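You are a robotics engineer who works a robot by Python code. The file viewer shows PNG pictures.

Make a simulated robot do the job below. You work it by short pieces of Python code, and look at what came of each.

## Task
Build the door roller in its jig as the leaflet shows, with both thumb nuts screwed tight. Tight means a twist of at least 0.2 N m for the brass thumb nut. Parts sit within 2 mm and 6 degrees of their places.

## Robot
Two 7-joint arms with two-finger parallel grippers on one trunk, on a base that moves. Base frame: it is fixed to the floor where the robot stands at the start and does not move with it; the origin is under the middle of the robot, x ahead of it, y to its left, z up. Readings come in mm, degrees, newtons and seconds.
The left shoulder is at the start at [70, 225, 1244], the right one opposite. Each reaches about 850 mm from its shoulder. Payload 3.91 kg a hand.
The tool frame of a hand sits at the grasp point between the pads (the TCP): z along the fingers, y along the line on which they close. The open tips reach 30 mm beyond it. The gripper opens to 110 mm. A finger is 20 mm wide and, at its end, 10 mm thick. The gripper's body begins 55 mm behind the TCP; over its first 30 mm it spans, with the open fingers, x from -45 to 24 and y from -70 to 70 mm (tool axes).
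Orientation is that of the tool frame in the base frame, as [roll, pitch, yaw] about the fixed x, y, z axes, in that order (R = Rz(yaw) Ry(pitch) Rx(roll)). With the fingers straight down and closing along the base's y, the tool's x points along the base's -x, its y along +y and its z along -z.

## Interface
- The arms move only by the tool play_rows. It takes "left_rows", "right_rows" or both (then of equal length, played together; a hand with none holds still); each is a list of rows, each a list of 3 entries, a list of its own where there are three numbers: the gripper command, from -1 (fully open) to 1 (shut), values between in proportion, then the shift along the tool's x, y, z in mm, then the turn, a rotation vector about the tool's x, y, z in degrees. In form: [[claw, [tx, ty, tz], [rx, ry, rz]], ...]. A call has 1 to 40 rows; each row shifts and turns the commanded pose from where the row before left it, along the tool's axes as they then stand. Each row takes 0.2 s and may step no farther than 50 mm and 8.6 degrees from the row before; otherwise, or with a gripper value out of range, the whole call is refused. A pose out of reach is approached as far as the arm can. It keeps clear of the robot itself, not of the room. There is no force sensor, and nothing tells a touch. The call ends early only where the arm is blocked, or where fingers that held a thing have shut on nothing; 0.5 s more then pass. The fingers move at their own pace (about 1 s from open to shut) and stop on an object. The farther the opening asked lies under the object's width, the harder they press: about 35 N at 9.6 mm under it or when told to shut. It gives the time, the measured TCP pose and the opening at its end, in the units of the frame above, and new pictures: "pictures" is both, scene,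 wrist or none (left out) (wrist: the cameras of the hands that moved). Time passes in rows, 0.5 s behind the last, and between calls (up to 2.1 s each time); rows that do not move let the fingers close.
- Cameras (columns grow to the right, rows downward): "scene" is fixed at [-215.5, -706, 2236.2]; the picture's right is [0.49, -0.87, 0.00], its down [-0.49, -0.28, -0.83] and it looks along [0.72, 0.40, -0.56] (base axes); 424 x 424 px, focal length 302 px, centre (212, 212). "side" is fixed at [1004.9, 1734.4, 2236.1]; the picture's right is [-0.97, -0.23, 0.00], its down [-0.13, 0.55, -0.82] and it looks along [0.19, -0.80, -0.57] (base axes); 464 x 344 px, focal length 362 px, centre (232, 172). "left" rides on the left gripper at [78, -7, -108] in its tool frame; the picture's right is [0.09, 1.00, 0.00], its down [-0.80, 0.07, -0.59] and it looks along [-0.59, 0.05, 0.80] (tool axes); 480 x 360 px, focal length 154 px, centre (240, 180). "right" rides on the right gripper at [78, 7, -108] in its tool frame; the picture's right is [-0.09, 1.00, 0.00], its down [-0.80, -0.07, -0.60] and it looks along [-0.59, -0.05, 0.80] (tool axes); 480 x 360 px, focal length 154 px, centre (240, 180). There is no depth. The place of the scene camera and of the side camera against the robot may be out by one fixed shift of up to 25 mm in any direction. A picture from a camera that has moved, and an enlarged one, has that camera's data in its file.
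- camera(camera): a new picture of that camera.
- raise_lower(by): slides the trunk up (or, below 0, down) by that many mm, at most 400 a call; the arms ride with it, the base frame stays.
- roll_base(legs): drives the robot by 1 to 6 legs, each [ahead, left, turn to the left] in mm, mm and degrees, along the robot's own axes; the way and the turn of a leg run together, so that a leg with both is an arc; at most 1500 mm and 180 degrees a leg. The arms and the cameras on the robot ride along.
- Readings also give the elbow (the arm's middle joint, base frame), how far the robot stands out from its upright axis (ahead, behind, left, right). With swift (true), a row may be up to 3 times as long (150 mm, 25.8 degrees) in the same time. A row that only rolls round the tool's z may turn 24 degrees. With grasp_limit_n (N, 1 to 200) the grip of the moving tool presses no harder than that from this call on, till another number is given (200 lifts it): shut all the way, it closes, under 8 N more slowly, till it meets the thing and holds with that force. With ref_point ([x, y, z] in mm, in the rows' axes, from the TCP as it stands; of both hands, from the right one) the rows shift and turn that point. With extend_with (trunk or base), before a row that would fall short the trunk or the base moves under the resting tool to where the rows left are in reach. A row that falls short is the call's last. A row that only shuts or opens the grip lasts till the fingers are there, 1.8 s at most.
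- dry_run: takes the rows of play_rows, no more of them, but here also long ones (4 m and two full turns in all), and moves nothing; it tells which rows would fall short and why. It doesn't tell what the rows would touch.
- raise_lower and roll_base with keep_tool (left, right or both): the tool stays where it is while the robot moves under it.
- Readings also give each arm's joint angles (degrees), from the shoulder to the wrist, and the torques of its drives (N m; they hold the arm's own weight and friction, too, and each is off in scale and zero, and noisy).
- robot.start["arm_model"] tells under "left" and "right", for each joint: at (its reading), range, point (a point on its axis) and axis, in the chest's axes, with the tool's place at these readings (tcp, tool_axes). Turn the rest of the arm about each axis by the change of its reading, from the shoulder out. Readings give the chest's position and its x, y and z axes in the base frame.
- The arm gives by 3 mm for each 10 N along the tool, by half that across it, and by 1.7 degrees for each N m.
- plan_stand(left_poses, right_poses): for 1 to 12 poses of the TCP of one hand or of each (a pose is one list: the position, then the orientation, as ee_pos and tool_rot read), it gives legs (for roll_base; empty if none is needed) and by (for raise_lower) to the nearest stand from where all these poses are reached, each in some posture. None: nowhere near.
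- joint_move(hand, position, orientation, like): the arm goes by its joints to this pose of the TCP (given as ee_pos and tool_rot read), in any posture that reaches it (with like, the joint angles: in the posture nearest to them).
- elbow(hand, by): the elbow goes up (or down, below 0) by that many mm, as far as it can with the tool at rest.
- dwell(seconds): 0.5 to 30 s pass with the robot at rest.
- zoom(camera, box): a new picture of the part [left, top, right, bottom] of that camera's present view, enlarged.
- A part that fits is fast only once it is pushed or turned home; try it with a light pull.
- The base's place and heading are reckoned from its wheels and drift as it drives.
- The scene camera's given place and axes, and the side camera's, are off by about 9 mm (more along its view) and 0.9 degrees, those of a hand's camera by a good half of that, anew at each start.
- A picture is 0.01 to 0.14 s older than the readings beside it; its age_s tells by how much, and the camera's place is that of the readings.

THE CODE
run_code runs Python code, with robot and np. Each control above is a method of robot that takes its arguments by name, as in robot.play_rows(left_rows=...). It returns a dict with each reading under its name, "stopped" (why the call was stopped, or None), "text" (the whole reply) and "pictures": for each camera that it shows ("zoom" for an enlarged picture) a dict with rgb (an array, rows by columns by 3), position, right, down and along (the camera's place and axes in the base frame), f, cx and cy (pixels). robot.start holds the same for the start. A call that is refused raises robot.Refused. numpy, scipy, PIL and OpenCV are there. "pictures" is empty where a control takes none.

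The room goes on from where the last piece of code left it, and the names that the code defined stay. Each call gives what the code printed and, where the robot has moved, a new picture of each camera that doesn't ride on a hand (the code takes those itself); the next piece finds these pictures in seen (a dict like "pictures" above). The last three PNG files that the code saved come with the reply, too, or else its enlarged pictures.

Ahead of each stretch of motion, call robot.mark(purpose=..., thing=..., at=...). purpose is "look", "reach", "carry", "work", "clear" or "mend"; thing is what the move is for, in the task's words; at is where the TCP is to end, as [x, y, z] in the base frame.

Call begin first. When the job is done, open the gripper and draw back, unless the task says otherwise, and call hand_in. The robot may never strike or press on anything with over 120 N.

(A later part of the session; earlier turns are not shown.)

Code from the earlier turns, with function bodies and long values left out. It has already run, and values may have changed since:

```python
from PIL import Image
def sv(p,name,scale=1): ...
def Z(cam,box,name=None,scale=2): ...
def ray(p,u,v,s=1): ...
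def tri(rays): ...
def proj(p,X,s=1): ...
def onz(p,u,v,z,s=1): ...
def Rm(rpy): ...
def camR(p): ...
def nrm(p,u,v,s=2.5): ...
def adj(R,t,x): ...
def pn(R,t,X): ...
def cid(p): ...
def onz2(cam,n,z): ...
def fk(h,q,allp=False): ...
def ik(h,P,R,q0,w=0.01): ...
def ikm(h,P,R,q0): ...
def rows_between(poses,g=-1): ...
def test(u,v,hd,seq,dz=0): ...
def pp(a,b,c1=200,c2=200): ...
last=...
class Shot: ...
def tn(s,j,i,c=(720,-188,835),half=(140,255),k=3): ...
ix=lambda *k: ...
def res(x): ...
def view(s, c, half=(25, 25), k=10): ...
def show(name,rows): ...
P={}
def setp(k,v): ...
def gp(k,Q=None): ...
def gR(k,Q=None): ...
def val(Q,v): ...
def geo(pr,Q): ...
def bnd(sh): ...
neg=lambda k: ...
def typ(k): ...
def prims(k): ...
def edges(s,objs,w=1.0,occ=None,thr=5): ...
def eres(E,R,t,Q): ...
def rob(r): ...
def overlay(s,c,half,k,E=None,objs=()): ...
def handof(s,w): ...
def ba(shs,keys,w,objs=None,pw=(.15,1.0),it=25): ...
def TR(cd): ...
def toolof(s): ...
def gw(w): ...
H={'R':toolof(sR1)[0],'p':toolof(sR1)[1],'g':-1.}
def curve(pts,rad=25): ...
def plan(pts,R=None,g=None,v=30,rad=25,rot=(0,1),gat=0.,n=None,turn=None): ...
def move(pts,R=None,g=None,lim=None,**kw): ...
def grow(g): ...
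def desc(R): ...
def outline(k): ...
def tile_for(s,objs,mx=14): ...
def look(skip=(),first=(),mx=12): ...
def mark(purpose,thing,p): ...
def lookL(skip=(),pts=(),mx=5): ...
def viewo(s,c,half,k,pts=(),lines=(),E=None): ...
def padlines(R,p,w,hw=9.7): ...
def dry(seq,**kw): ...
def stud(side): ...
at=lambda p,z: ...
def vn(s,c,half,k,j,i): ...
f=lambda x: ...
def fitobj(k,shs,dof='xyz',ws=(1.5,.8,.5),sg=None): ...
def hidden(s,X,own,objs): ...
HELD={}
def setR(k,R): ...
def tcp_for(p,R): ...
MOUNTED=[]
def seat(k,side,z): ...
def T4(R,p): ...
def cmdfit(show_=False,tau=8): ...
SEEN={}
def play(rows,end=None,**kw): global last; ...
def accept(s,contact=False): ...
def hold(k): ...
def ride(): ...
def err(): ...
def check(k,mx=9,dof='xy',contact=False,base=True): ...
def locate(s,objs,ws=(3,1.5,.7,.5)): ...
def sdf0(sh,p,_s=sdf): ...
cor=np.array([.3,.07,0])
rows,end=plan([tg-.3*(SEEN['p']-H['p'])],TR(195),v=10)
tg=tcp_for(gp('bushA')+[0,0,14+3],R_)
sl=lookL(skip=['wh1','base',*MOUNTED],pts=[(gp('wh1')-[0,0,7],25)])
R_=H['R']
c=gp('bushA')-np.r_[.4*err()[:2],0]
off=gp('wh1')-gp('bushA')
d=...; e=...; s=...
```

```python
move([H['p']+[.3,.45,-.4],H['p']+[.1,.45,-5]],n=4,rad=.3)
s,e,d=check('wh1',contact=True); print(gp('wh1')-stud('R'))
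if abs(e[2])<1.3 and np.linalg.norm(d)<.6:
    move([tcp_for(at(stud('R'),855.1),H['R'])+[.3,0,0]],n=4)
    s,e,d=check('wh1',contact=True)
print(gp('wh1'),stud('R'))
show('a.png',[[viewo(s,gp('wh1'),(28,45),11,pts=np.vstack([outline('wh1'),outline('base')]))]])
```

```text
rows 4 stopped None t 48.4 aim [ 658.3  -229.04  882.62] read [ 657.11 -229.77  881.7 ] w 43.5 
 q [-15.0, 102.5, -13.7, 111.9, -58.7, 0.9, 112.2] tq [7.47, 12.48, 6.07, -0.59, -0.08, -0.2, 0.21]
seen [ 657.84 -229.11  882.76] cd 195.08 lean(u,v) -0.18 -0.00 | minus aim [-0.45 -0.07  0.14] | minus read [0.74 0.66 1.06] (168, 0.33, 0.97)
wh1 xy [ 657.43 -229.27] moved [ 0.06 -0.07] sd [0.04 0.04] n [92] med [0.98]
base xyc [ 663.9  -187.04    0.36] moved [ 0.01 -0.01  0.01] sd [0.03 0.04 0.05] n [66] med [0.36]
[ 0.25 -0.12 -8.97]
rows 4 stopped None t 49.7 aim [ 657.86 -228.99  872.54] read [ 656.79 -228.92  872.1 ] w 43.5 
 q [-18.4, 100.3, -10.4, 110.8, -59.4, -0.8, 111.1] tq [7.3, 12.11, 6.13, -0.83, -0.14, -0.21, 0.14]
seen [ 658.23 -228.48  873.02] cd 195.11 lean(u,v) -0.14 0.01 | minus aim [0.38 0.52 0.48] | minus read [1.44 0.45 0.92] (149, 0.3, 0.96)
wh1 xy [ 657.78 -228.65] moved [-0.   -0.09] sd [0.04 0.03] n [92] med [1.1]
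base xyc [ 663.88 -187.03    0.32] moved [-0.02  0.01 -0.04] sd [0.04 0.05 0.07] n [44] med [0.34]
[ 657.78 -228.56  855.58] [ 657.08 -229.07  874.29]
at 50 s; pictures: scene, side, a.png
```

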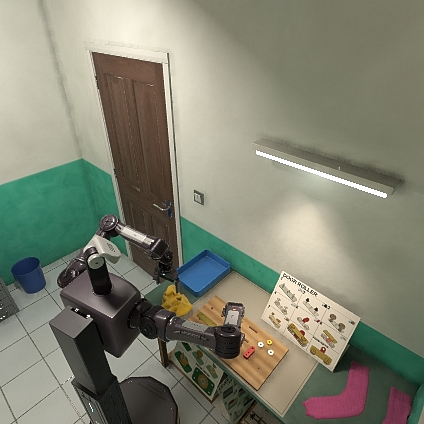

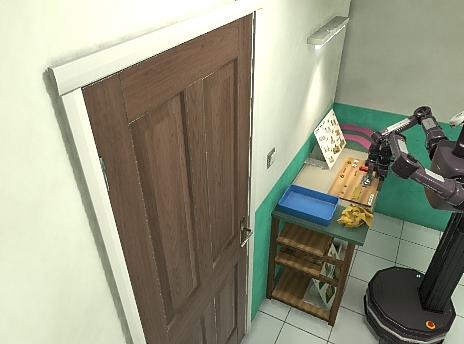

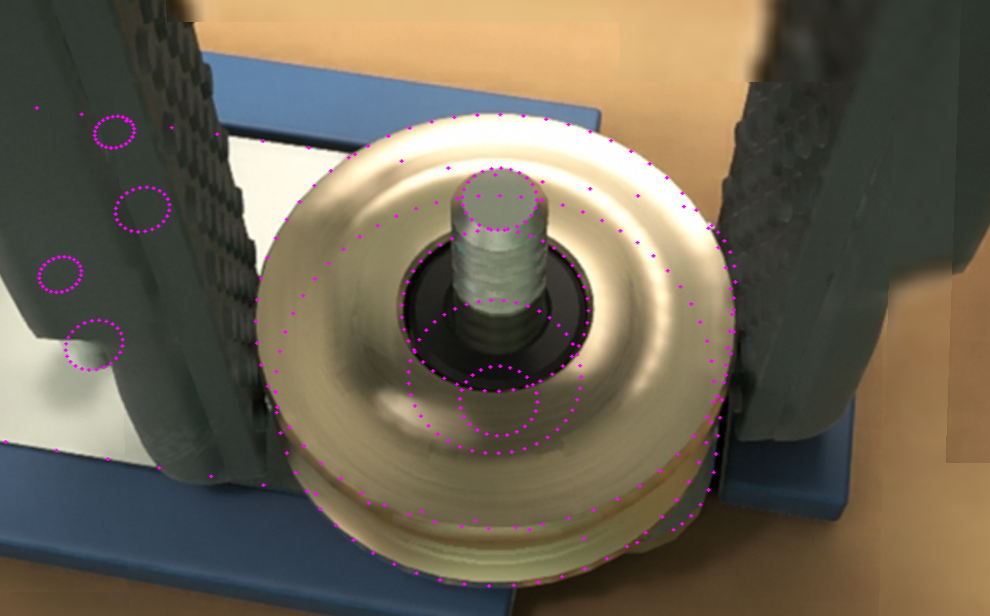

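```python
seat('wh1','R',854.9)
mark('clear','wheel',at(H['p'],915)); play([grow(gw(49))])
tg=at(gp('wa1'),872.9); R_=TR(195)
mark('reach','washer',tg)
rows,end=plan([at(H['p'],936),at(tg,930),at(tg,885)],R_,gw(38),v=36,rad=24,gat=.3)
d=robot.dry_run(right_rows=rows)['text']; print(d); assert d.startswith('every')
play(rows); s=look(skip=['base',*MOUNTED],first=['wa1']); accept(s)
sl=lookL(skip=['base',*MOUNTED],pts=[(stud('L')-[0,0,20],22),(stud('R')-[0,0,15],22)]); fitobj('base',[sl],'xyc'); fitobj('wh1',[sl],'xy'); print(stud('L'),stud('R'))
assert np.linalg.norm(SEEN['p']-H['p'])<2
im0=viewo(sl,gp('base')+[0,0,15],(55,56),8,pts=np.vstack([outline(k) for k in('wh1','wh2','base')]))
rows,end=plan([tg-.5*(SEEN['p']-H['p'])],TR(195),n=3); play(rows+[grow(1)],grasp_limit_n=20)
s=look(skip=['wa1','base',*MOUNTED],first=['wa1']); accept(s,True); Es=fitobj('wa1',[s],'xy'); hold('wa1')
show('a.png',[[viewo(s,gp('wa1'),(20,35),13,pts=outline('wa1'),E=Es[0])],[im0]])
```

```text
rows 1 stopped None t 50.7 aim [ 657.86 -228.99  872.54] read [ 656.64 -228.75  871.7 ] w 49.4 
 q [-18.8, 100.0, -9.9, 110.6, -59.7, -0.8, 111.0] tq [7.55, 12.66, 5.76, -0.87, 0.01, -0.05, 0.13]
every row is in reach
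rows 10 stopped None t 53.2 aim [ 773.43 -322.39  885.  ] read [ 770.59 -323.99  884.1 ] w 38.4 
 q [-51.8, 116.7, 9.5, 78.5, -47.2, 24.2, 102.8] tq [12.05, 8.89, 4.45, -3.83, 0.03, -0.24, 0.16]
seen [ 772.57 -322.54  885.29] cd 195.12 lean(u,v) -0.06 0.22 | minus aim [-0.86 -0.15  0.29] | minus read [1.98 1.45 1.19] (346, 0.65, 0.74)
left cam [ 510.46  118.69 1196.13] (515, 0.21, 0.94)
base xyc [ 663.84 -187.      0.31] moved [-0.04  0.03 -0.01] sd [0.03 0.04 0.07] n [153] med [0.37]
wh1 xy [ 657.48 -227.78] moved [0.4  1.28] sd [0.06 0.06] n [73] med [0.91]
[ 656.58 -145.04  874.29] [ 657.03 -229.04  874.29]
rows 4 stopped None t 55.8 aim [ 773.81 -322.32  872.76] read [ 772.43 -323.93  873.4 ] w 25.3 
 q [-55.0, 117.0, 10.6, 77.7, -45.3, 23.9, 103.5] tq [11.97, 8.42, 4.13, -3.63, -0.13, -0.18, 0.18]
seen [ 772.56 -322.27  873.02] cd 195.14 lean(u,v) 0.05 0.05 | minus aim [-1.25  0.05  0.27] | minus read [ 0.12  1.67 -0.38] (254, 0.64, 0.76)
wa1 xy [ 773.13 -322.15] moved [-0.3   0.24] sd [0.04 0.05] n [57] med [0.73]
in tool [-0.55 -0.05 25.73]
at 57 s; pictures: scene, side, a.png
```

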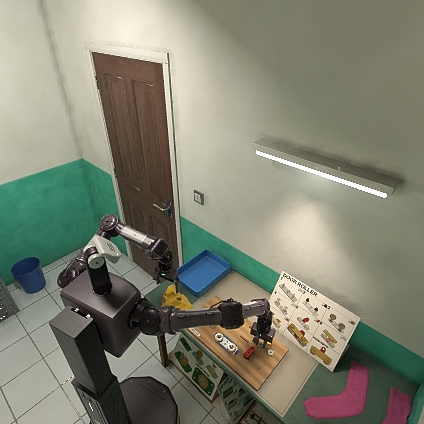

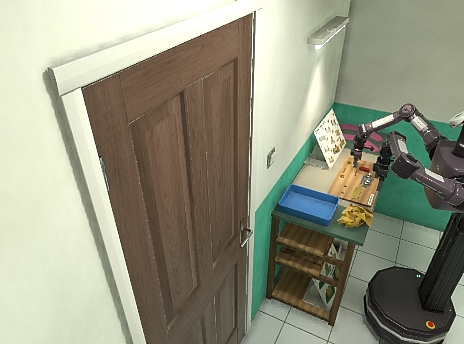

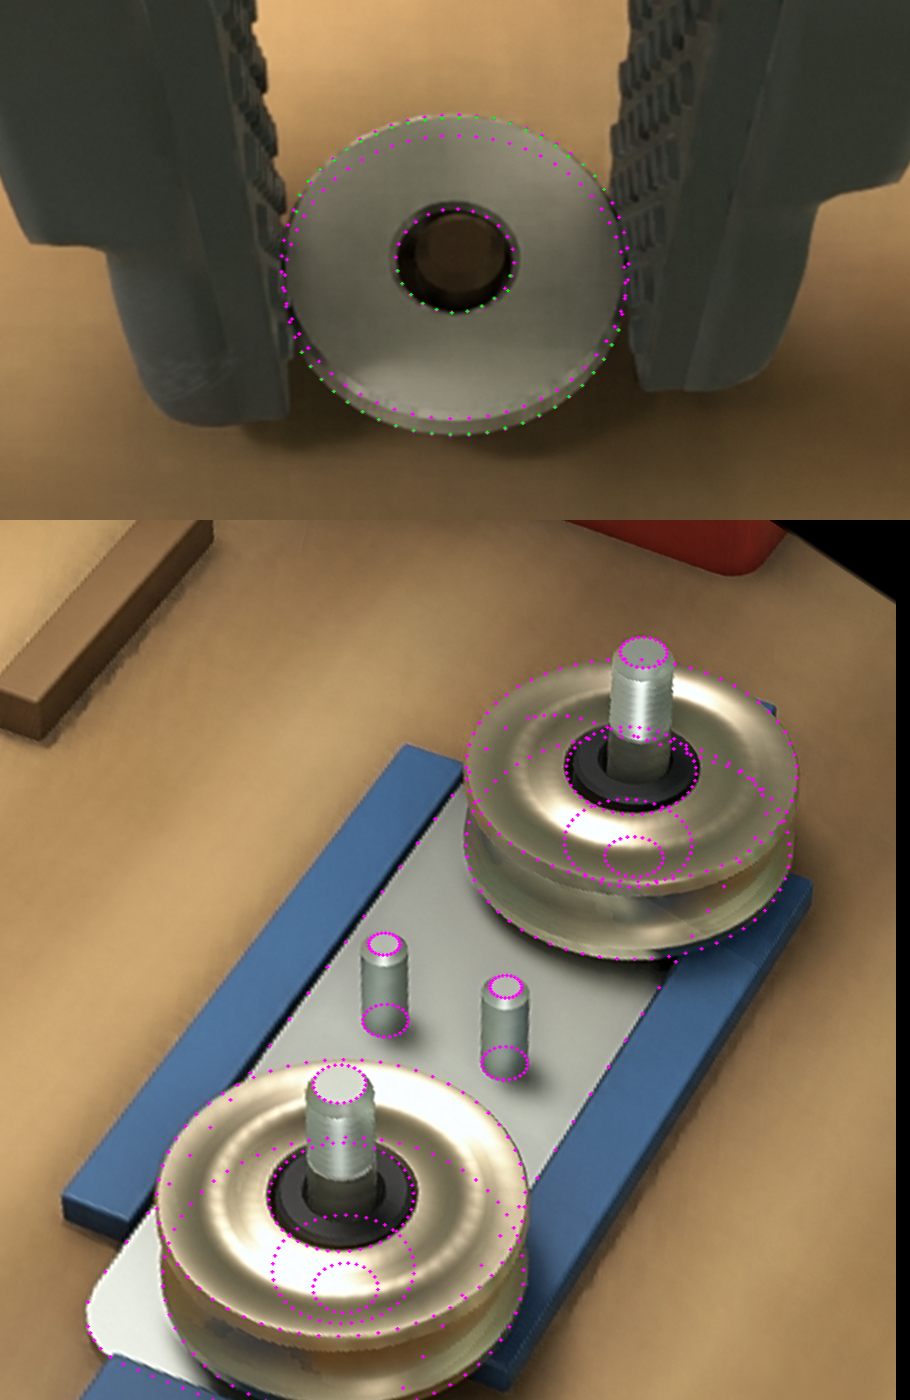

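```python
def hover(k,side,hgt,gap,thing,zfin,R_=None,up=925):
    R_=TR(195) if R_ is None else R_; tg=tcp_for(stud(side)+[0,0,hgt+gap],R_)
    mark('carry',thing,tcp_for(at(stud(side),zfin),R_))
    rows,end=plan([at(H['p'],up),at(tg,up+8),tg],R_,v=34,rad=22)
    d=robot.dry_run(right_rows=rows)['text']; assert d.startswith('every'),d
    play(rows)
    s,e,d=check(k,mx=10)
    sl=lookL(skip=[k,'base',*MOUNTED],pts=[(gp(k)-[0,0,5],20)])
    print('part-stud',gp(k)-stud(side)); fitobj(k,[s,sl],'xyzab',ws=(.8,.5),sg=dict(a=1,b=1)); print('part-stud',gp(k)-stud(side))
    show('a.png',[[viewo(x,gp(k)-[0,0,6],(22,36),12,pts=np.vstack([outline(k),outline('base')]))] for x in(s,sl)])
    return s,sl
s,sl=hover('wa1','L',3,2.2,'washer onto the left stud',860.8)
```

```text
rows 13 stopped None t 60.7 aim [ 656.03 -145.14  905.22] read [ 654.98 -145.98  904.8 ] w 25.3 
 q [-37.2, 112.2, 11.3, 120.3, -57.1, 1.7, 130.1] tq [9.45, 7.95, 5.33, -0.75, -0.16, -0.03, 0.13]
seen [ 655.39 -144.84  905.8 ] cd 195.13 lean(u,v) 0.01 0.14 | minus aim [-0.64  0.29  0.58] | minus read [0.41 1.14 1.  ] (418, 0.33, 0.96)
wa1 xy [ 655.96 -144.63] moved [0.02 0.05] sd [0.03 0.04] n [56] med [0.37]
base xyc [ 663.84 -187.      0.25] moved [-0.   -0.   -0.06] sd [0.03 0.03 0.08] n [109] med [0.51]
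left cam [ 510.51  118.28 1196.04] (348, 0.24, 0.93)
part-stud [-0.68  0.35  5.78]
wa1 xyzab [ 655.96 -144.65  880.08    0.73   -0.18] moved [ 0.01  0.03  0.01  0.64 -0.22] sd [0.14 0.05 0.29 0.61 0.46] n [55, 8] med [0.21, 0.38]
part-stud [-0.66  0.39  5.79]
at 61 s; pictures: scene, side, a.png
```

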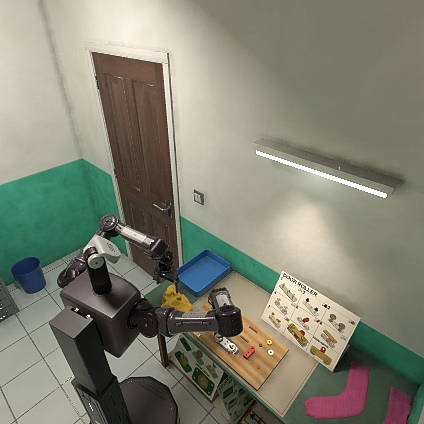

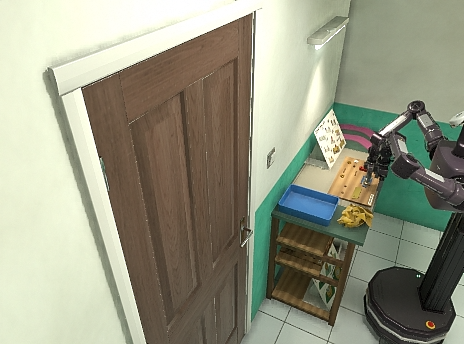

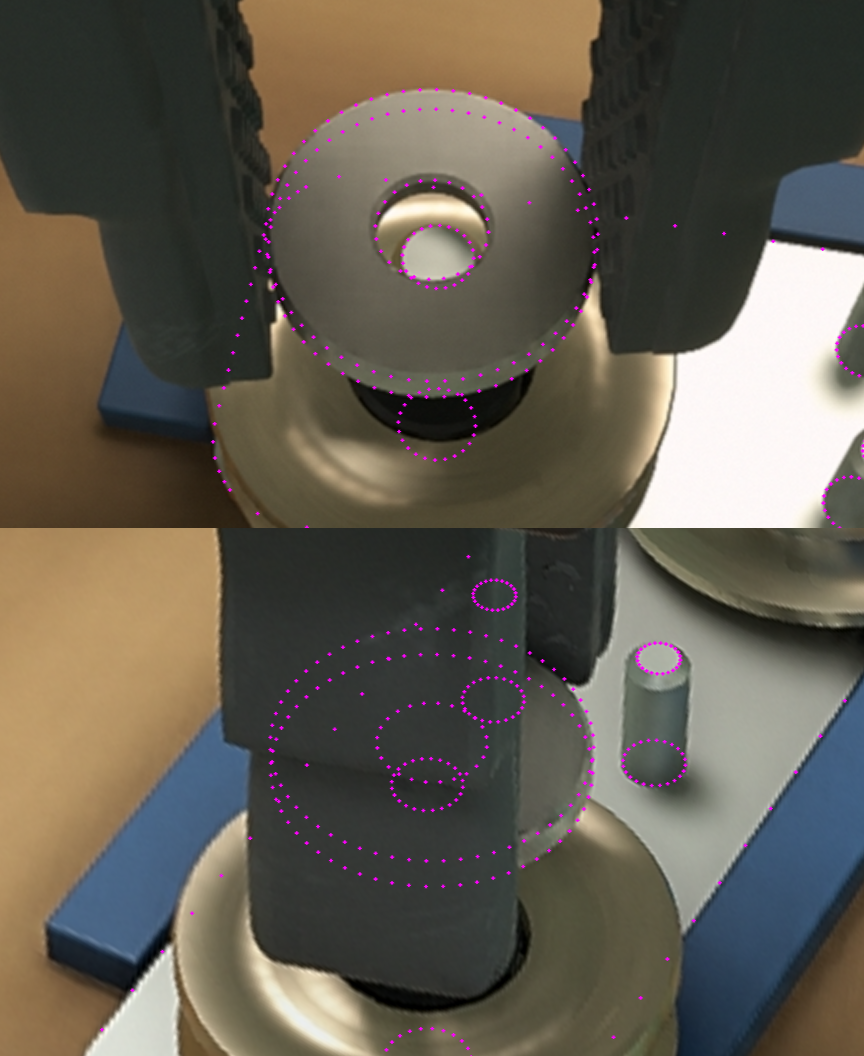

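```python
def put_washer(k,side):
    ride(); R_=H['R']; c=stud(side)-np.r_[.65*err()[:2],0]
    move([tcp_for(c+[0,0,3.6],R_),tcp_for(c+[0,0,-1],R_)],n=4,rad=.6)
    s,e,d=check(k,contact=True); print(gp(k)-stud(side))
    if abs(e[2])<1.3 and np.linalg.norm(d)<.6:
        move([at(tcp_for(stud(side),H['R']),886.2)],n=4)
        s,e,d=check(k,contact=True)
    print(gp(k),stud(side))
    show('a.png',[[viewo(s,gp(k),(28,45),11,pts=np.vstack([outline(k),outline('base')]))]]); return s
s=put_washer('wa1','L')
```

```text
rows 4 stopped None t 61.8 aim [ 656.42 -145.35  899.02] read [ 654.89 -146.83  898.2 ] w 25.3 
 q [-38.9, 112.5, 11.5, 119.7, -56.0, 1.3, 129.9] tq [8.95, 7.75, 5.2, -0.64, 0.04, -0.21, 0.14]
seen [ 655.9  -145.87  899.33] cd 195.14 lean(u,v) -0.03 0.12 | minus aim [-0.51 -0.52  0.31] | minus read [1.01 0.96 1.13] (413, 0.35, 0.96)
wa1 xy [ 656.46 -145.66] moved [0.03 0.06] sd [0.04 0.05] n [57] med [0.37]
base xyc [ 663.83 -187.01    0.26] moved [-0.01 -0.01  0.02] sd [0.02 0.03 0.05] n [132] med [0.54]
[-0.16 -0.67 -0.69]
rows 4 stopped None t 63.1 aim [ 656.05 -145.15  886.2 ] read [ 655.2  -146.03  886.  ] w 25.3 
 q [-42.2, 113.1, 12.2, 118.9, -53.6, 0.2, 129.9] tq [8.32, 7.98, 4.81, -0.34, -0.27, 0.06, 0.21]
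seen [ 655.22 -145.36  886.84] cd 195.14 lean(u,v) 0.06 0.14 | minus aim [-0.83 -0.21  0.64] | minus read [0.02 0.67 0.84] (361, 0.38, 0.94)
wa1 xy [ 655.85 -145.19] moved [0.06 0.02] sd [0.04 0.05] n [48] med [0.59]
base xyc [ 663.82 -187.04    0.33] moved [-0.01 -0.03  0.06] sd [0.02 0.03 0.05] n [122] med [0.4]
[ 655.8  -145.2   861.11] [ 656.54 -145.09  874.29]
at 63 s; pictures: scene, side, a.png
```

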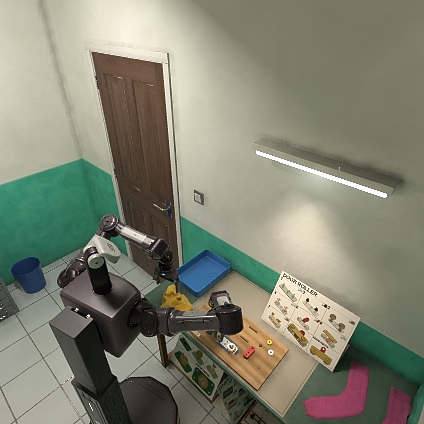

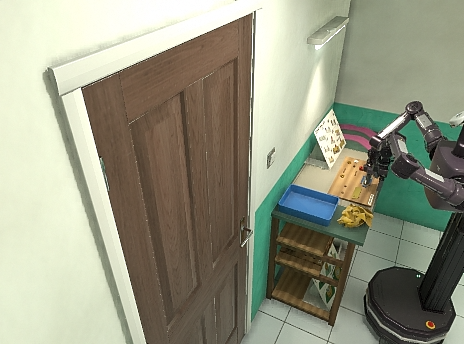

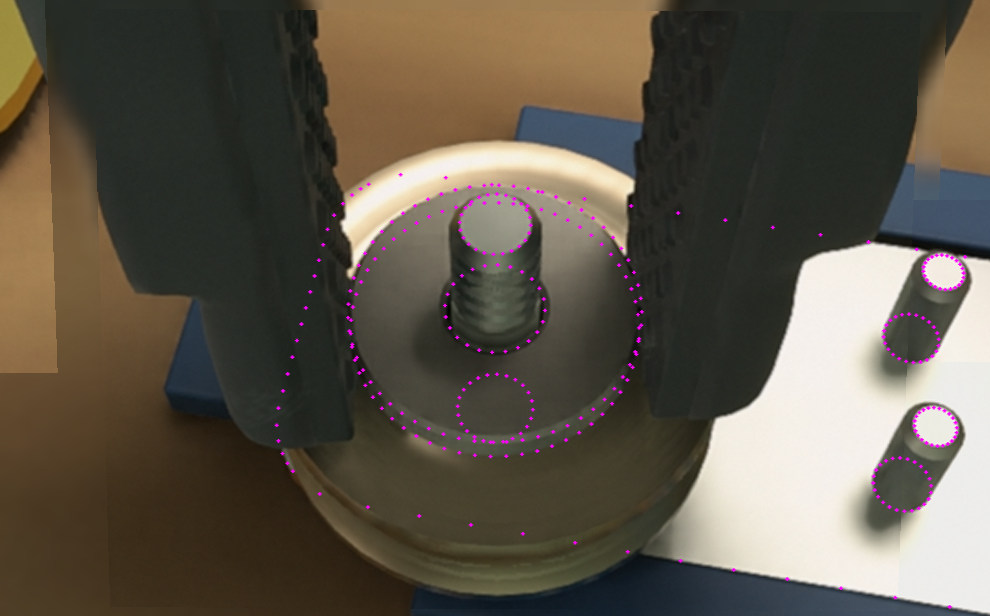

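```python
seat('wa1','L',858.7)
mark('clear','washer',at(H['p'],915)); play([grow(gw(38))])
tg=at(gp('wa2'),872.8); R_=TR(195)
mark('reach','second washer',tg)
rows,end=plan([at(H['p'],934),at(tg,928),at(tg,884)],R_,v=38,rad=24)
d=robot.dry_run(right_rows=rows)['text']; print(d); assert d.startswith('every')
play(rows); s=look(skip=['base',*MOUNTED],first=['wa2']); accept(s)
sl=lookL(skip=['base',*MOUNTED],pts=[(stud('L')-[0,0,20],22),(stud('R')-[0,0,15],22)]); fitobj('base',[sl],'xyc'); fitobj('wa1',[sl],'xyzab',sg=dict(x=.4,y=.4)); print(stud('L'),stud('R'))
assert np.linalg.norm(SEEN['p']-H['p'])<2
Image.fromarray(viewo(sl,gp('base')+[0,10,15],(55,56),8,pts=np.vstack([outline(k) for k in('wa1',)]))).save('b.png')
rows,end=plan([tg-.6*(SEEN['p']-H['p'])],TR(195),n=3); play(rows+[grow(1)])
s=look(skip=['wa2','base',*MOUNTED],first=['wa2']); accept(s,True); Es=fitobj('wa2',[s],'xy'); hold('wa2')
assert 23<last['right_width']<28 and np.linalg.norm(HELD['o'][:2])<1.6
s,sl=hover('wa2','R',3,2.2,'second washer onto the right stud',860.8)
```

```text
rows 1 stopped None t 63.8 aim [ 656.05 -145.15  886.2 ] read [ 654.09 -147.35  885.5 ] w 38.4 
 q [-42.2, 113.1, 12.2, 118.8, -53.7, 0.4, 129.7] tq [8.71, 8.36, 5.37, -0.84, -0.03, -0.12, 0.2]
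every row is in reach
rows 14 stopped None t 67.0 aim [ 773.38 -382.28  884.  ] read [ 771.64 -383.8   882.8 ] w 38.4 
 q [-55.4, 115.0, 9.0, 68.7, -46.5, 29.2, 95.0] tq [11.53, 9.17, 3.64, -4.38, -0.15, -0.23, 0.14]
seen [ 773.13 -382.49  883.29] cd 195.28 lean(u,v) 0.08 0.06 | minus aim [-0.25 -0.22 -0.71] | minus read [1.49 1.3  0.49] (286, 0.86, 0.77)
left cam [ 510.84  118.64 1196.1 ] (511, 0.2, 0.94)
base xyc [ 663.79 -186.99    0.33] moved [-0.03  0.06 -0.  ] sd [0.03 0.04 0.07] n [162] med [0.4]
wa1 xyzab [ 656.29 -145.2   859.11    0.3     0.06] moved [-0.25 -0.11  0.41  0.3   0.06] sd [0.19 0.34 0.44 0.55 0.75] n [59] med [0.92]
[ 656.51 -145.03  874.29] [ 656.99 -229.02  874.29]
rows 4 stopped None t 69.5 aim [ 773.55 -382.14  873.14] read [ 771.62 -385.35  872.5 ] w 25.7 
 q [-58.2, 115.3, 10.0, 68.0, -44.9, 29.2, 95.8] tq [10.62, 9.28, 3.72, -4.83, -0.08, -0.09, 0.14]
seen [ 772.61 -382.81  873.15] cd 195.21 lean(u,v) 0.05 -0.10 | minus aim [-0.94 -0.67  0.01] | minus read [0.98 2.54 0.65] (183, 0.55, 0.8)
wa2 xy [ 772.74 -382.78] moved [-0.64 -0.51] sd [0.04 0.05] n [59] med [0.51]
in tool [-0.12  0.04 25.77]
rows 12 stopped None t 72.4 aim [ 656.88 -229.09  905.26] read [ 655.5  -229.15  904.8 ] w 25.3 
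 q [-5.6, 104.2, -20.0, 114.4, -60.9, 2.4, 112.9] tq [6.36, 12.25, 6.08, -1.27, -0.1, -0.17, 0.13]
seen [ 655.32 -228.4   905.48] cd 195.27 lean(u,v) -0.01 -0.17 | minus aim [-1.56  0.69  0.23] | minus read [-0.18  0.74  0.68] (275, 0.35, 0.98)
wa2 xy [ 655.44 -228.44] moved [ 0.01 -0.03] sd [0.04 0.05] n [57] med [0.63]
base xyc [ 663.81 -187.01    0.29] moved [ 0.02 -0.03 -0.04] sd [0.04 0.04 0.08] n [80] med [0.39]
left cam [ 510.6   118.7  1196.24] (446, 0.2, 0.95)
part-stud [-1.55  0.64  5.43]
wa2 xyzab [ 655.57 -228.4   879.43   -0.27   -0.61] moved [ 0.14  0.   -0.28 -0.2  -0.67] sd [0.06 0.05 0.1  0.59 0.39] n [57, 16] med [0.43, 0.86]
part-stud [-1.41  0.64  5.15]
at 72 s; pictures: scene, side, b.png, a.png
```

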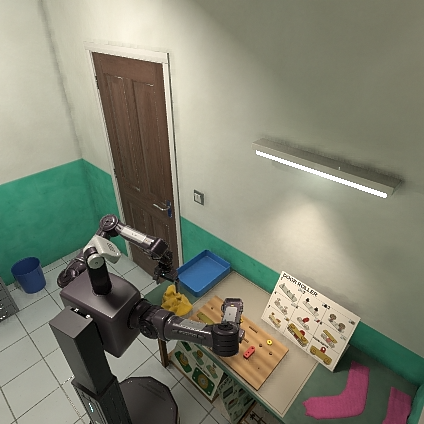

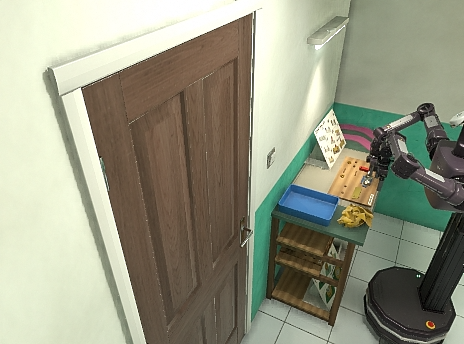

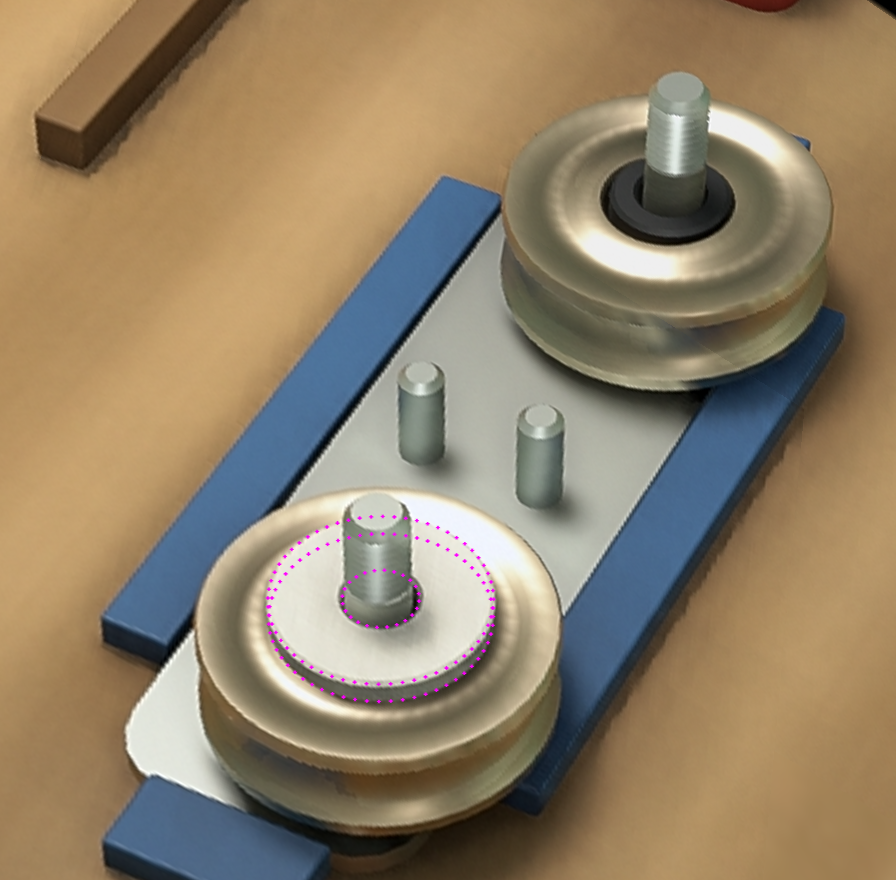

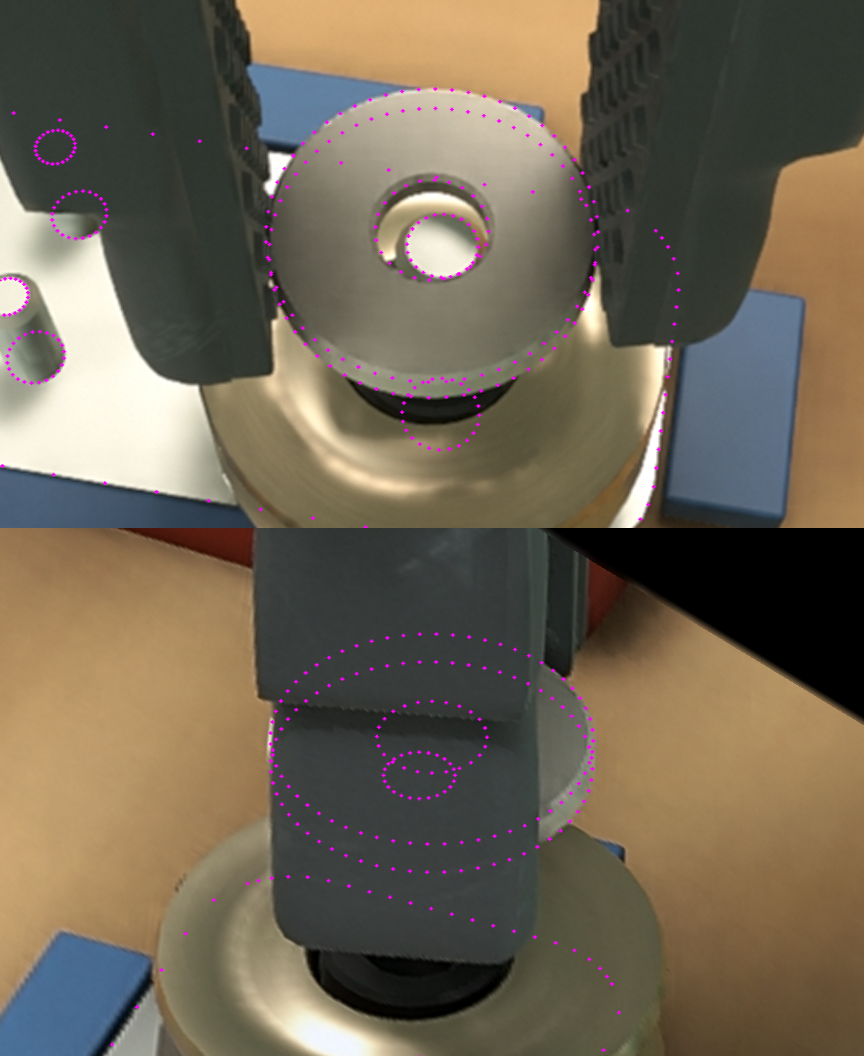

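```python
s=put_washer('wa2','R')
```

```text
rows 4 stopped None t 73.7 aim [ 657.75 -229.47  899.06] read [ 656.09 -229.82  898.7 ] w 25.3 
 q [-6.8, 102.8, -19.0, 113.3, -61.2, 1.6, 112.1] tq [6.52, 12.6, 6.29, -1.46, -0.18, -0.24, 0.13]
seen [ 656.99 -229.92  899.09] cd 195.26 lean(u,v) 0.00 -0.15 | minus aim [-0.76 -0.45  0.03] | minus read [ 0.9  -0.09  0.39] (258, 0.37, 0.99)
wa2 xy [ 657.1  -229.97] moved [-0.   -0.06] sd [0.04 0.05] n [57] med [0.65]
base xyc [ 663.84 -187.02    0.32] moved [ 0.03 -0.01  0.04] sd [0.03 0.03 0.05] n [102] med [0.43]
[ 0.06 -0.85 -0.97]
rows 4 stopped None t 74.8 aim [ 656.93 -229.12  886.2 ] read [ 654.59 -230.83  885.7 ] w 25.3 
 q [-8.9, 100.4, -17.6, 112.4, -61.5, -0.5, 111.2] tq [6.6, 12.54, 6.11, -0.84, -0.09, -0.18, 0.19]
seen [ 656.16 -229.18  886.65] cd 195.27 lean(u,v) 0.01 -0.17 | minus aim [-0.77 -0.06  0.45] | minus read [1.57 1.65 0.95] (201, 0.34, 0.98)
wa2 xy [ 656.26 -229.25] moved [-0.01 -0.06] sd [0.04 0.05] n [45] med [0.68]
base xyc [ 663.8  -187.04    0.31] moved [-0.04 -0.01 -0.02] sd [0.03 0.03 0.05] n [83] med [0.37]
[ 656.27 -229.19  860.89] [ 656.99 -229.07  874.29]
at 75 s; pictures: scene, side, a.png
```

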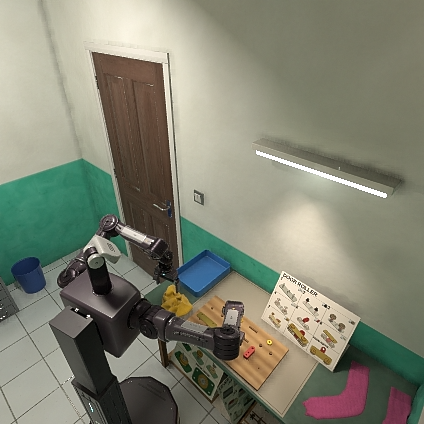

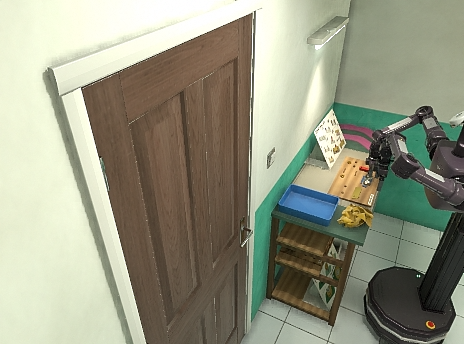

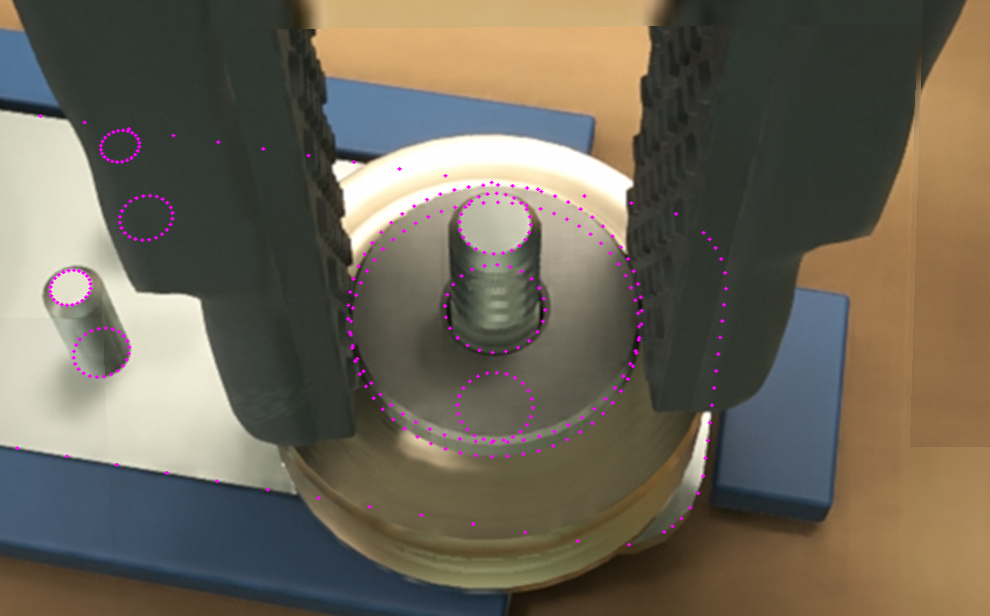

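```python
seat('wa2','R',858.8)
mark('clear','washer',at(H['p'],915)); play([grow(gw(40))])
tg=at(gp('red')+gR('red')@[31,0,0],872.5); R_=TR(180+P['red.c'])
mark('reach','red hanger',tg)
rows,end=plan([at(H['p'],925),at(tg,922),at(tg,891)],R_,v=30,rad=18,rot=(.2,.85))
d=robot.dry_run(right_rows=rows)['text']; print(d); assert d.startswith('every')
play(rows); s=look(skip=['base',*MOUNTED],first=['red']); accept(s)
sl=lookL(skip=['base',*MOUNTED],pts=[(stud('L')-[0,0,20],22),(stud('R')-[0,0,15],22)]); fitobj('base',[sl],'xyc'); fitobj('wa2',[sl],'xyzab',sg=dict(x=.4,y=.4)); print(stud('L'),stud('R'))
assert np.linalg.norm(SEEN['p']-H['p'])<2
Image.fromarray(viewo(sl,gp('base')+[0,10,15],(55,56),8,pts=np.vstack([outline(k) for k in('wa2',)]))).save('b.png')
rows,end=plan([tg-.5*(SEEN['p']-H['p'])],R_,n=4); play(rows+[grow(1)],grasp_limit_n=25)
s=look(skip=['red','base',*MOUNTED],first=['red']); accept(s,True); Es=fitobj('red',[s],'xyc'); hold('red')
show('a.png',[[viewo(s,gp('red')+[25,0,0],(40,40),11,pts=outline('red'),E=Es[0])]])
```

```text
rows 1 stopped None t 75.6 aim [ 656.93 -229.12  886.2 ] read [ 655.08 -231.11  885.3 ] w 40.3 
 q [-9.2, 100.1, -17.2, 112.1, -61.8, -0.5, 111.0] tq [7.3, 13.3, 6.0, -0.41, -0.06, -0.15, 0.17]
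every row is in reach
rows 8 stopped None t 78.4 aim [ 707.03 -306.61  891.  ] read [ 706.56 -306.92  890.5 ] w 40.3 
 q [-22.7, 98.6, -2.1, 93.3, -64.5, 6.5, 114.2] tq [7.8, 14.25, 6.59, -1.68, -0.01, -0.05, 0.2]
seen [ 706.73 -305.68  891.45] cd 177.07 lean(u,v) -0.18 0.13 | minus aim [-0.3   0.93  0.45] | minus read [0.17 1.24 0.95] (251, 0.72, 0.86)
left cam [ 510.56  118.42 1196.09] (487, 0.22, 0.94)
base xyc [ 663.82 -187.      0.34] moved [0.02 0.03 0.03] sd [0.03 0.04 0.07] n [156] med [0.37]
wa2 xyzab [ 656.9  -229.12  859.24    0.63   -0.17] moved [-0.08 -0.04  0.44  0.63 -0.17] sd [0.16 0.36 0.35 0.4  0.51] n [63] med [0.52]
[ 656.53 -145.05  874.29] [ 657.03 -229.04  874.29]
rows 5 stopped None t 81.4 aim [ 707.16 -307.02  872.3 ] read [ 704.73 -307.8   872.2 ] w 25.1 
 q [-31.7, 99.8, 2.5, 92.3, -60.0, 7.0, 115.1] tq [7.82, 12.97, 6.18, -1.66, -0.1, -0.18, 0.17]
seen [ 706.69 -307.31  872.87] cd 177.14 lean(u,v) -0.15 -0.01 | minus aim [-0.47 -0.29  0.57] | minus read [1.96 0.5  0.67] (88, 0.39, 0.93)
red xyc [ 675.95 -305.84   -2.84] moved [-0.12 -0.79  0.06] sd [0.03 0.04 0.07] n [133] med [0.9]
in tool [30.73 -0.06 17.58]
at 81 s; pictures: scene, side, b.png, a.png
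```

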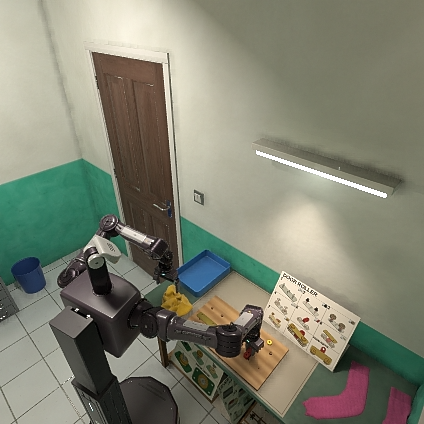

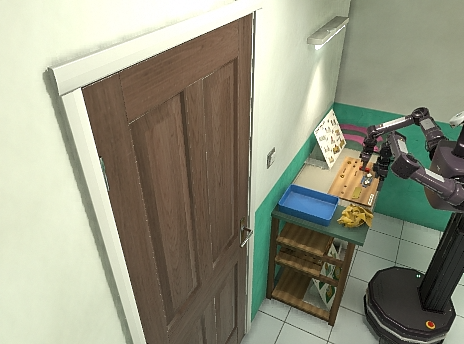

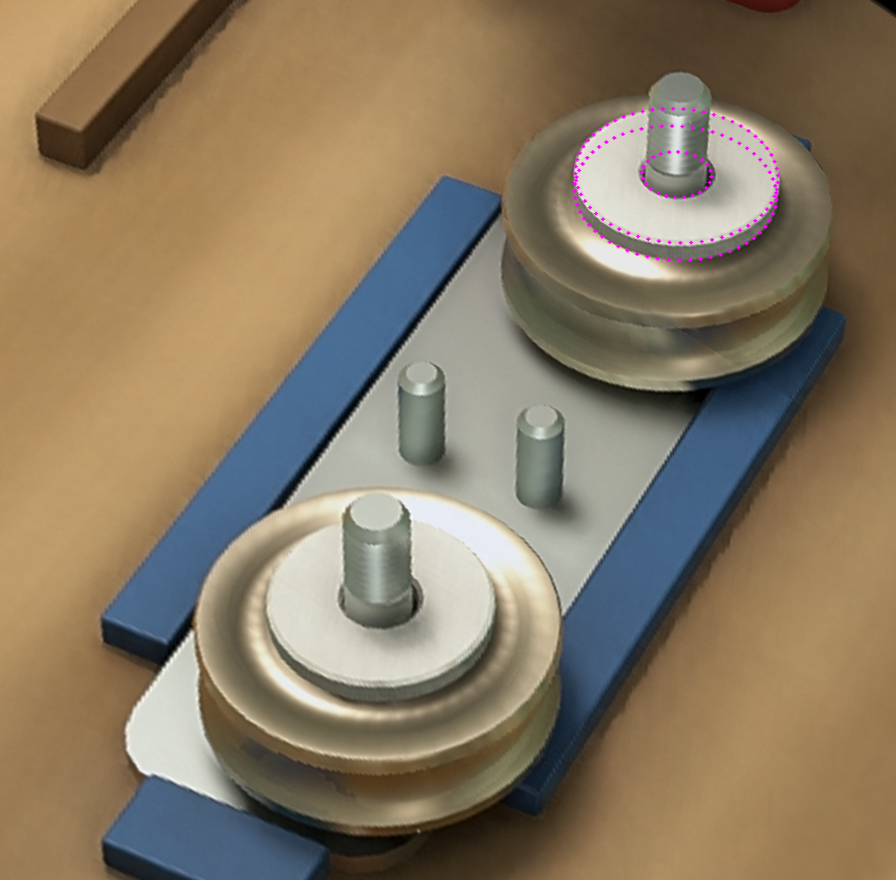

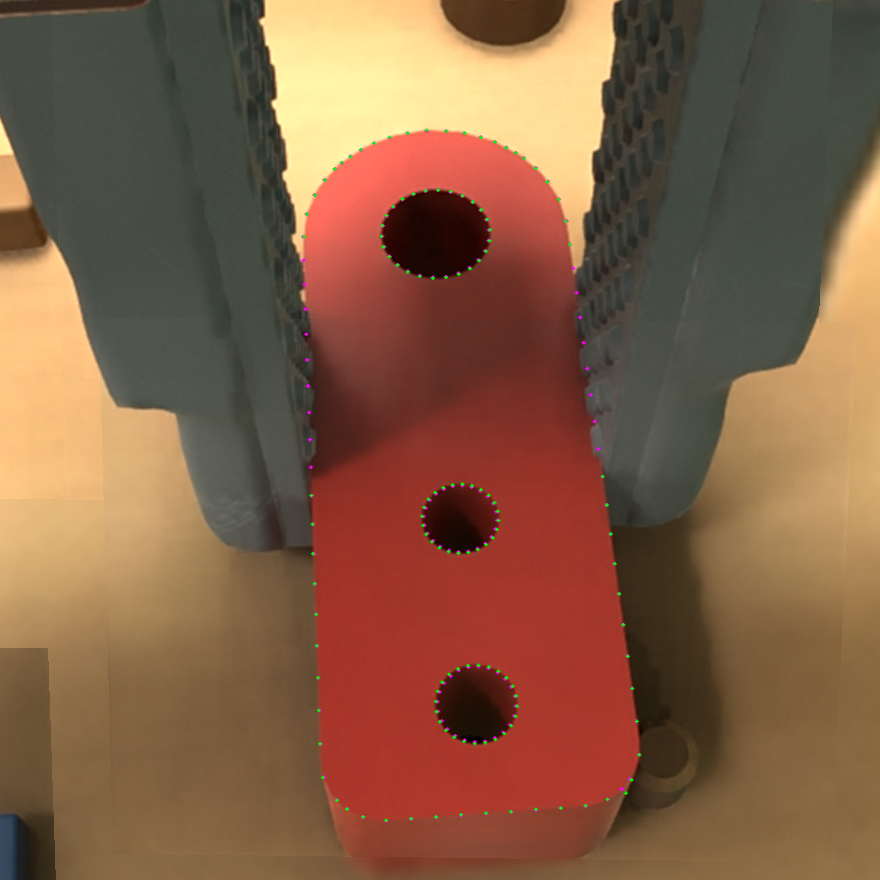

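```python
pinN=lambda: gp('base')+gR('base')@np.array([P['pin_n'],0,P['pin_z']])
R_=TR(180+P['base.c']); tg=tcp_for(pinN()+[0,0,20.3+2.5],R_)
mark('carry','red hanger onto its two pins',tcp_for(at(pinN(),858.7),R_))
rows,end=plan([at(H['p'],932),at(tg,932),tg],R_,v=30,rad=18,rot=(.2,.7))
d=robot.dry_run(right_rows=rows)['text']; assert d.startswith('every'),d
play(rows)
s,e,d=check('red',mx=10,dof='xyc')
sl=lookL(skip=['red','base',*MOUNTED],pts=[(gp('red')+[15,0,-8],28)])
fitobj('base',[s,sl],'xyc')
print('part-pin',gp('red')-pinN()); fitobj('red',[s,sl],'xyzabc',ws=(.8,.5),sg=dict(a=1,b=1)); print('part-pin',gp('red')-pinN())
show('a.png',[[viewo(x,gp('red')+[15,0,-8],(36,50),9,pts=np.vstack([outline('red'),outline('base')]))] for x in(s,sl)])
```

```text
rows 11 stopped None t 84.1 aim [ 686.49 -186.81  892.65] read [ 684.19 -187.96  893.1 ] w 25.1 
 q [-38.4, 108.9, 10.6, 111.5, -57.2, 3.2, 135.4] tq [8.75, 9.86, 6.08, -1.44, 0.04, -0.07, 0.14]
seen [ 684.27 -186.04  893.86] cd 180.32 lean(u,v) 0.38 0.10 | minus aim [-2.21  0.78  1.21] | minus read [0.08 1.92 0.76] (225, 0.33, 0.99)
red xyc [ 653.69 -186.2     0.3 ] moved [ 0.03  0.04 -0.04] sd [0.03 0.04 0.07] n [132] med [0.91]
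base xyc [ 663.87 -187.05    0.31] moved [ 0.06 -0.05 -0.02] sd [0.03 0.04 0.05] n [61] med [0.35]
left cam [ 510.7   118.65 1196.17] (339, 0.21, 0.94)
base xyc [ 663.86 -187.05    0.32] moved [-0.01  0.    0.01] sd [0.03 0.03 0.04] n [61, 94] med [0.33, 0.45]
part-pin [-2.14  0.86 23.81]
red xyzabc [ 653.62 -186.2   876.25    0.27   -0.41    0.29] moved [-0.04  0.04  0.17  0.15  0.11 -0.05] sd [0.03 0.04 0.06 0.25 0.08 0.07] n [132, 83] med [0.89, 0.58]
part-pin [-2.18  0.9  23.98]
code13:39: RuntimeWarning: divide by zero encountered in divide
  if o.sum()>30: im=im*np.median((out[o]+3)/(im[o]+3),0)
at 84 s; pictures: scene, side, a.png
```

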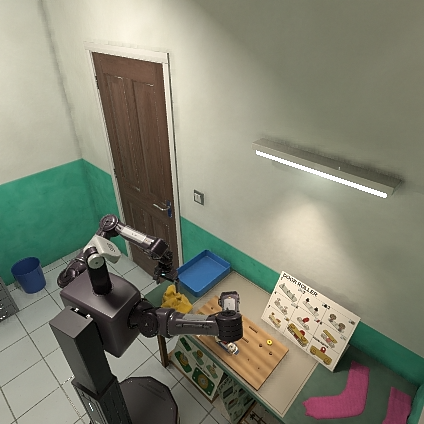

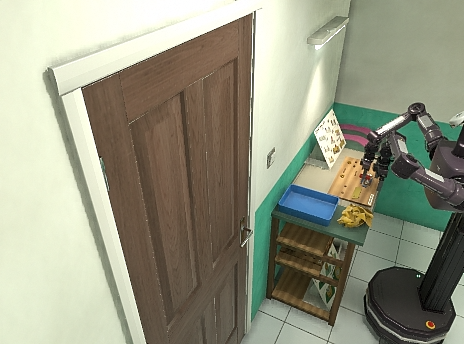

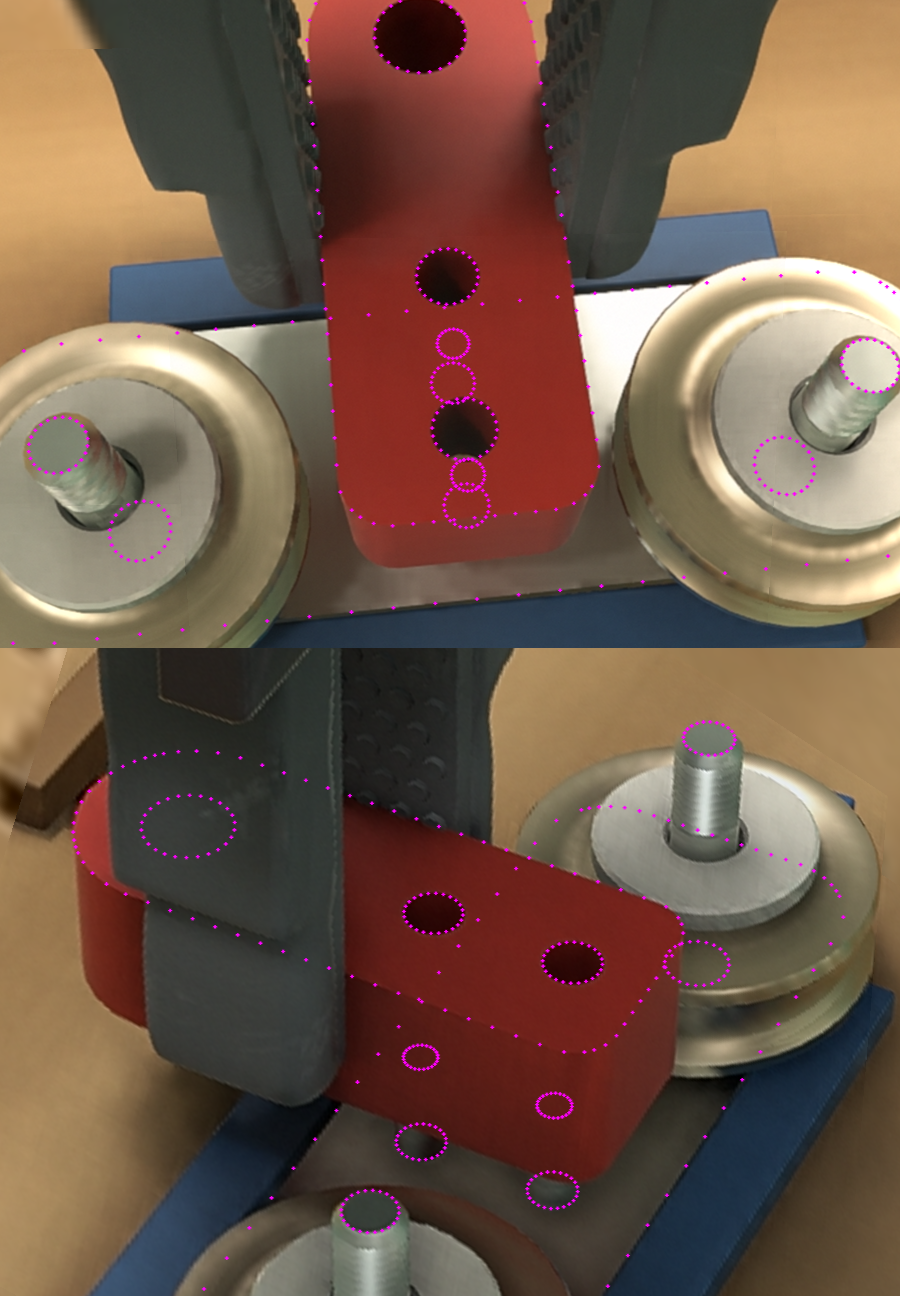

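```python
hold('red'); R_=H['R']
bot=lambda: gp('red')+gR('red')@[0,0,-20.3]-pinN()
o=bot(); print(o)
move([H['p']+[-.85*o[0],-.7*o[1],-(o[2]-1.2)]],n=2)
s,e,d=check('red',dof='xyc'); o=bot(); print('bottom-pin',o)
```

```text
in tool [30.77 -0.02 17.41]
[-2.04  0.99  3.68]
rows 2 stopped None t 85.6 aim [ 687.93 -187.41  890.34] read [ 686.67 -188.35  888.8 ] w 25.1 
 q [-40.1, 109.8, 11.4, 110.6, -56.1, 3.6, 135.3] tq [9.14, 9.41, 6.05, -1.45, 0.02, -0.05, 0.22]
seen [ 687.38 -187.26  890.18] cd 180.33 lean(u,v) 0.32 0.07 | minus aim [-0.55  0.15 -0.16] | minus read [0.71 1.09 1.38] (205, 0.34, 1.0)
red xyc [ 656.71 -187.44    0.3 ] moved [ 0. -0.  0.] sd [0.03 0.04 0.07] n [132] med [0.85]
base xyc [ 663.85 -187.04    0.33] moved [-0.02  0.01  0.01] sd [0.03 0.04 0.05] n [60] med [0.42]
bottom-pin [ 1.05 -0.26  0.03]
at 86 s; pictures: scene, side, 656_zoom.png, 657_zoom.png, 658_zoom.png
```

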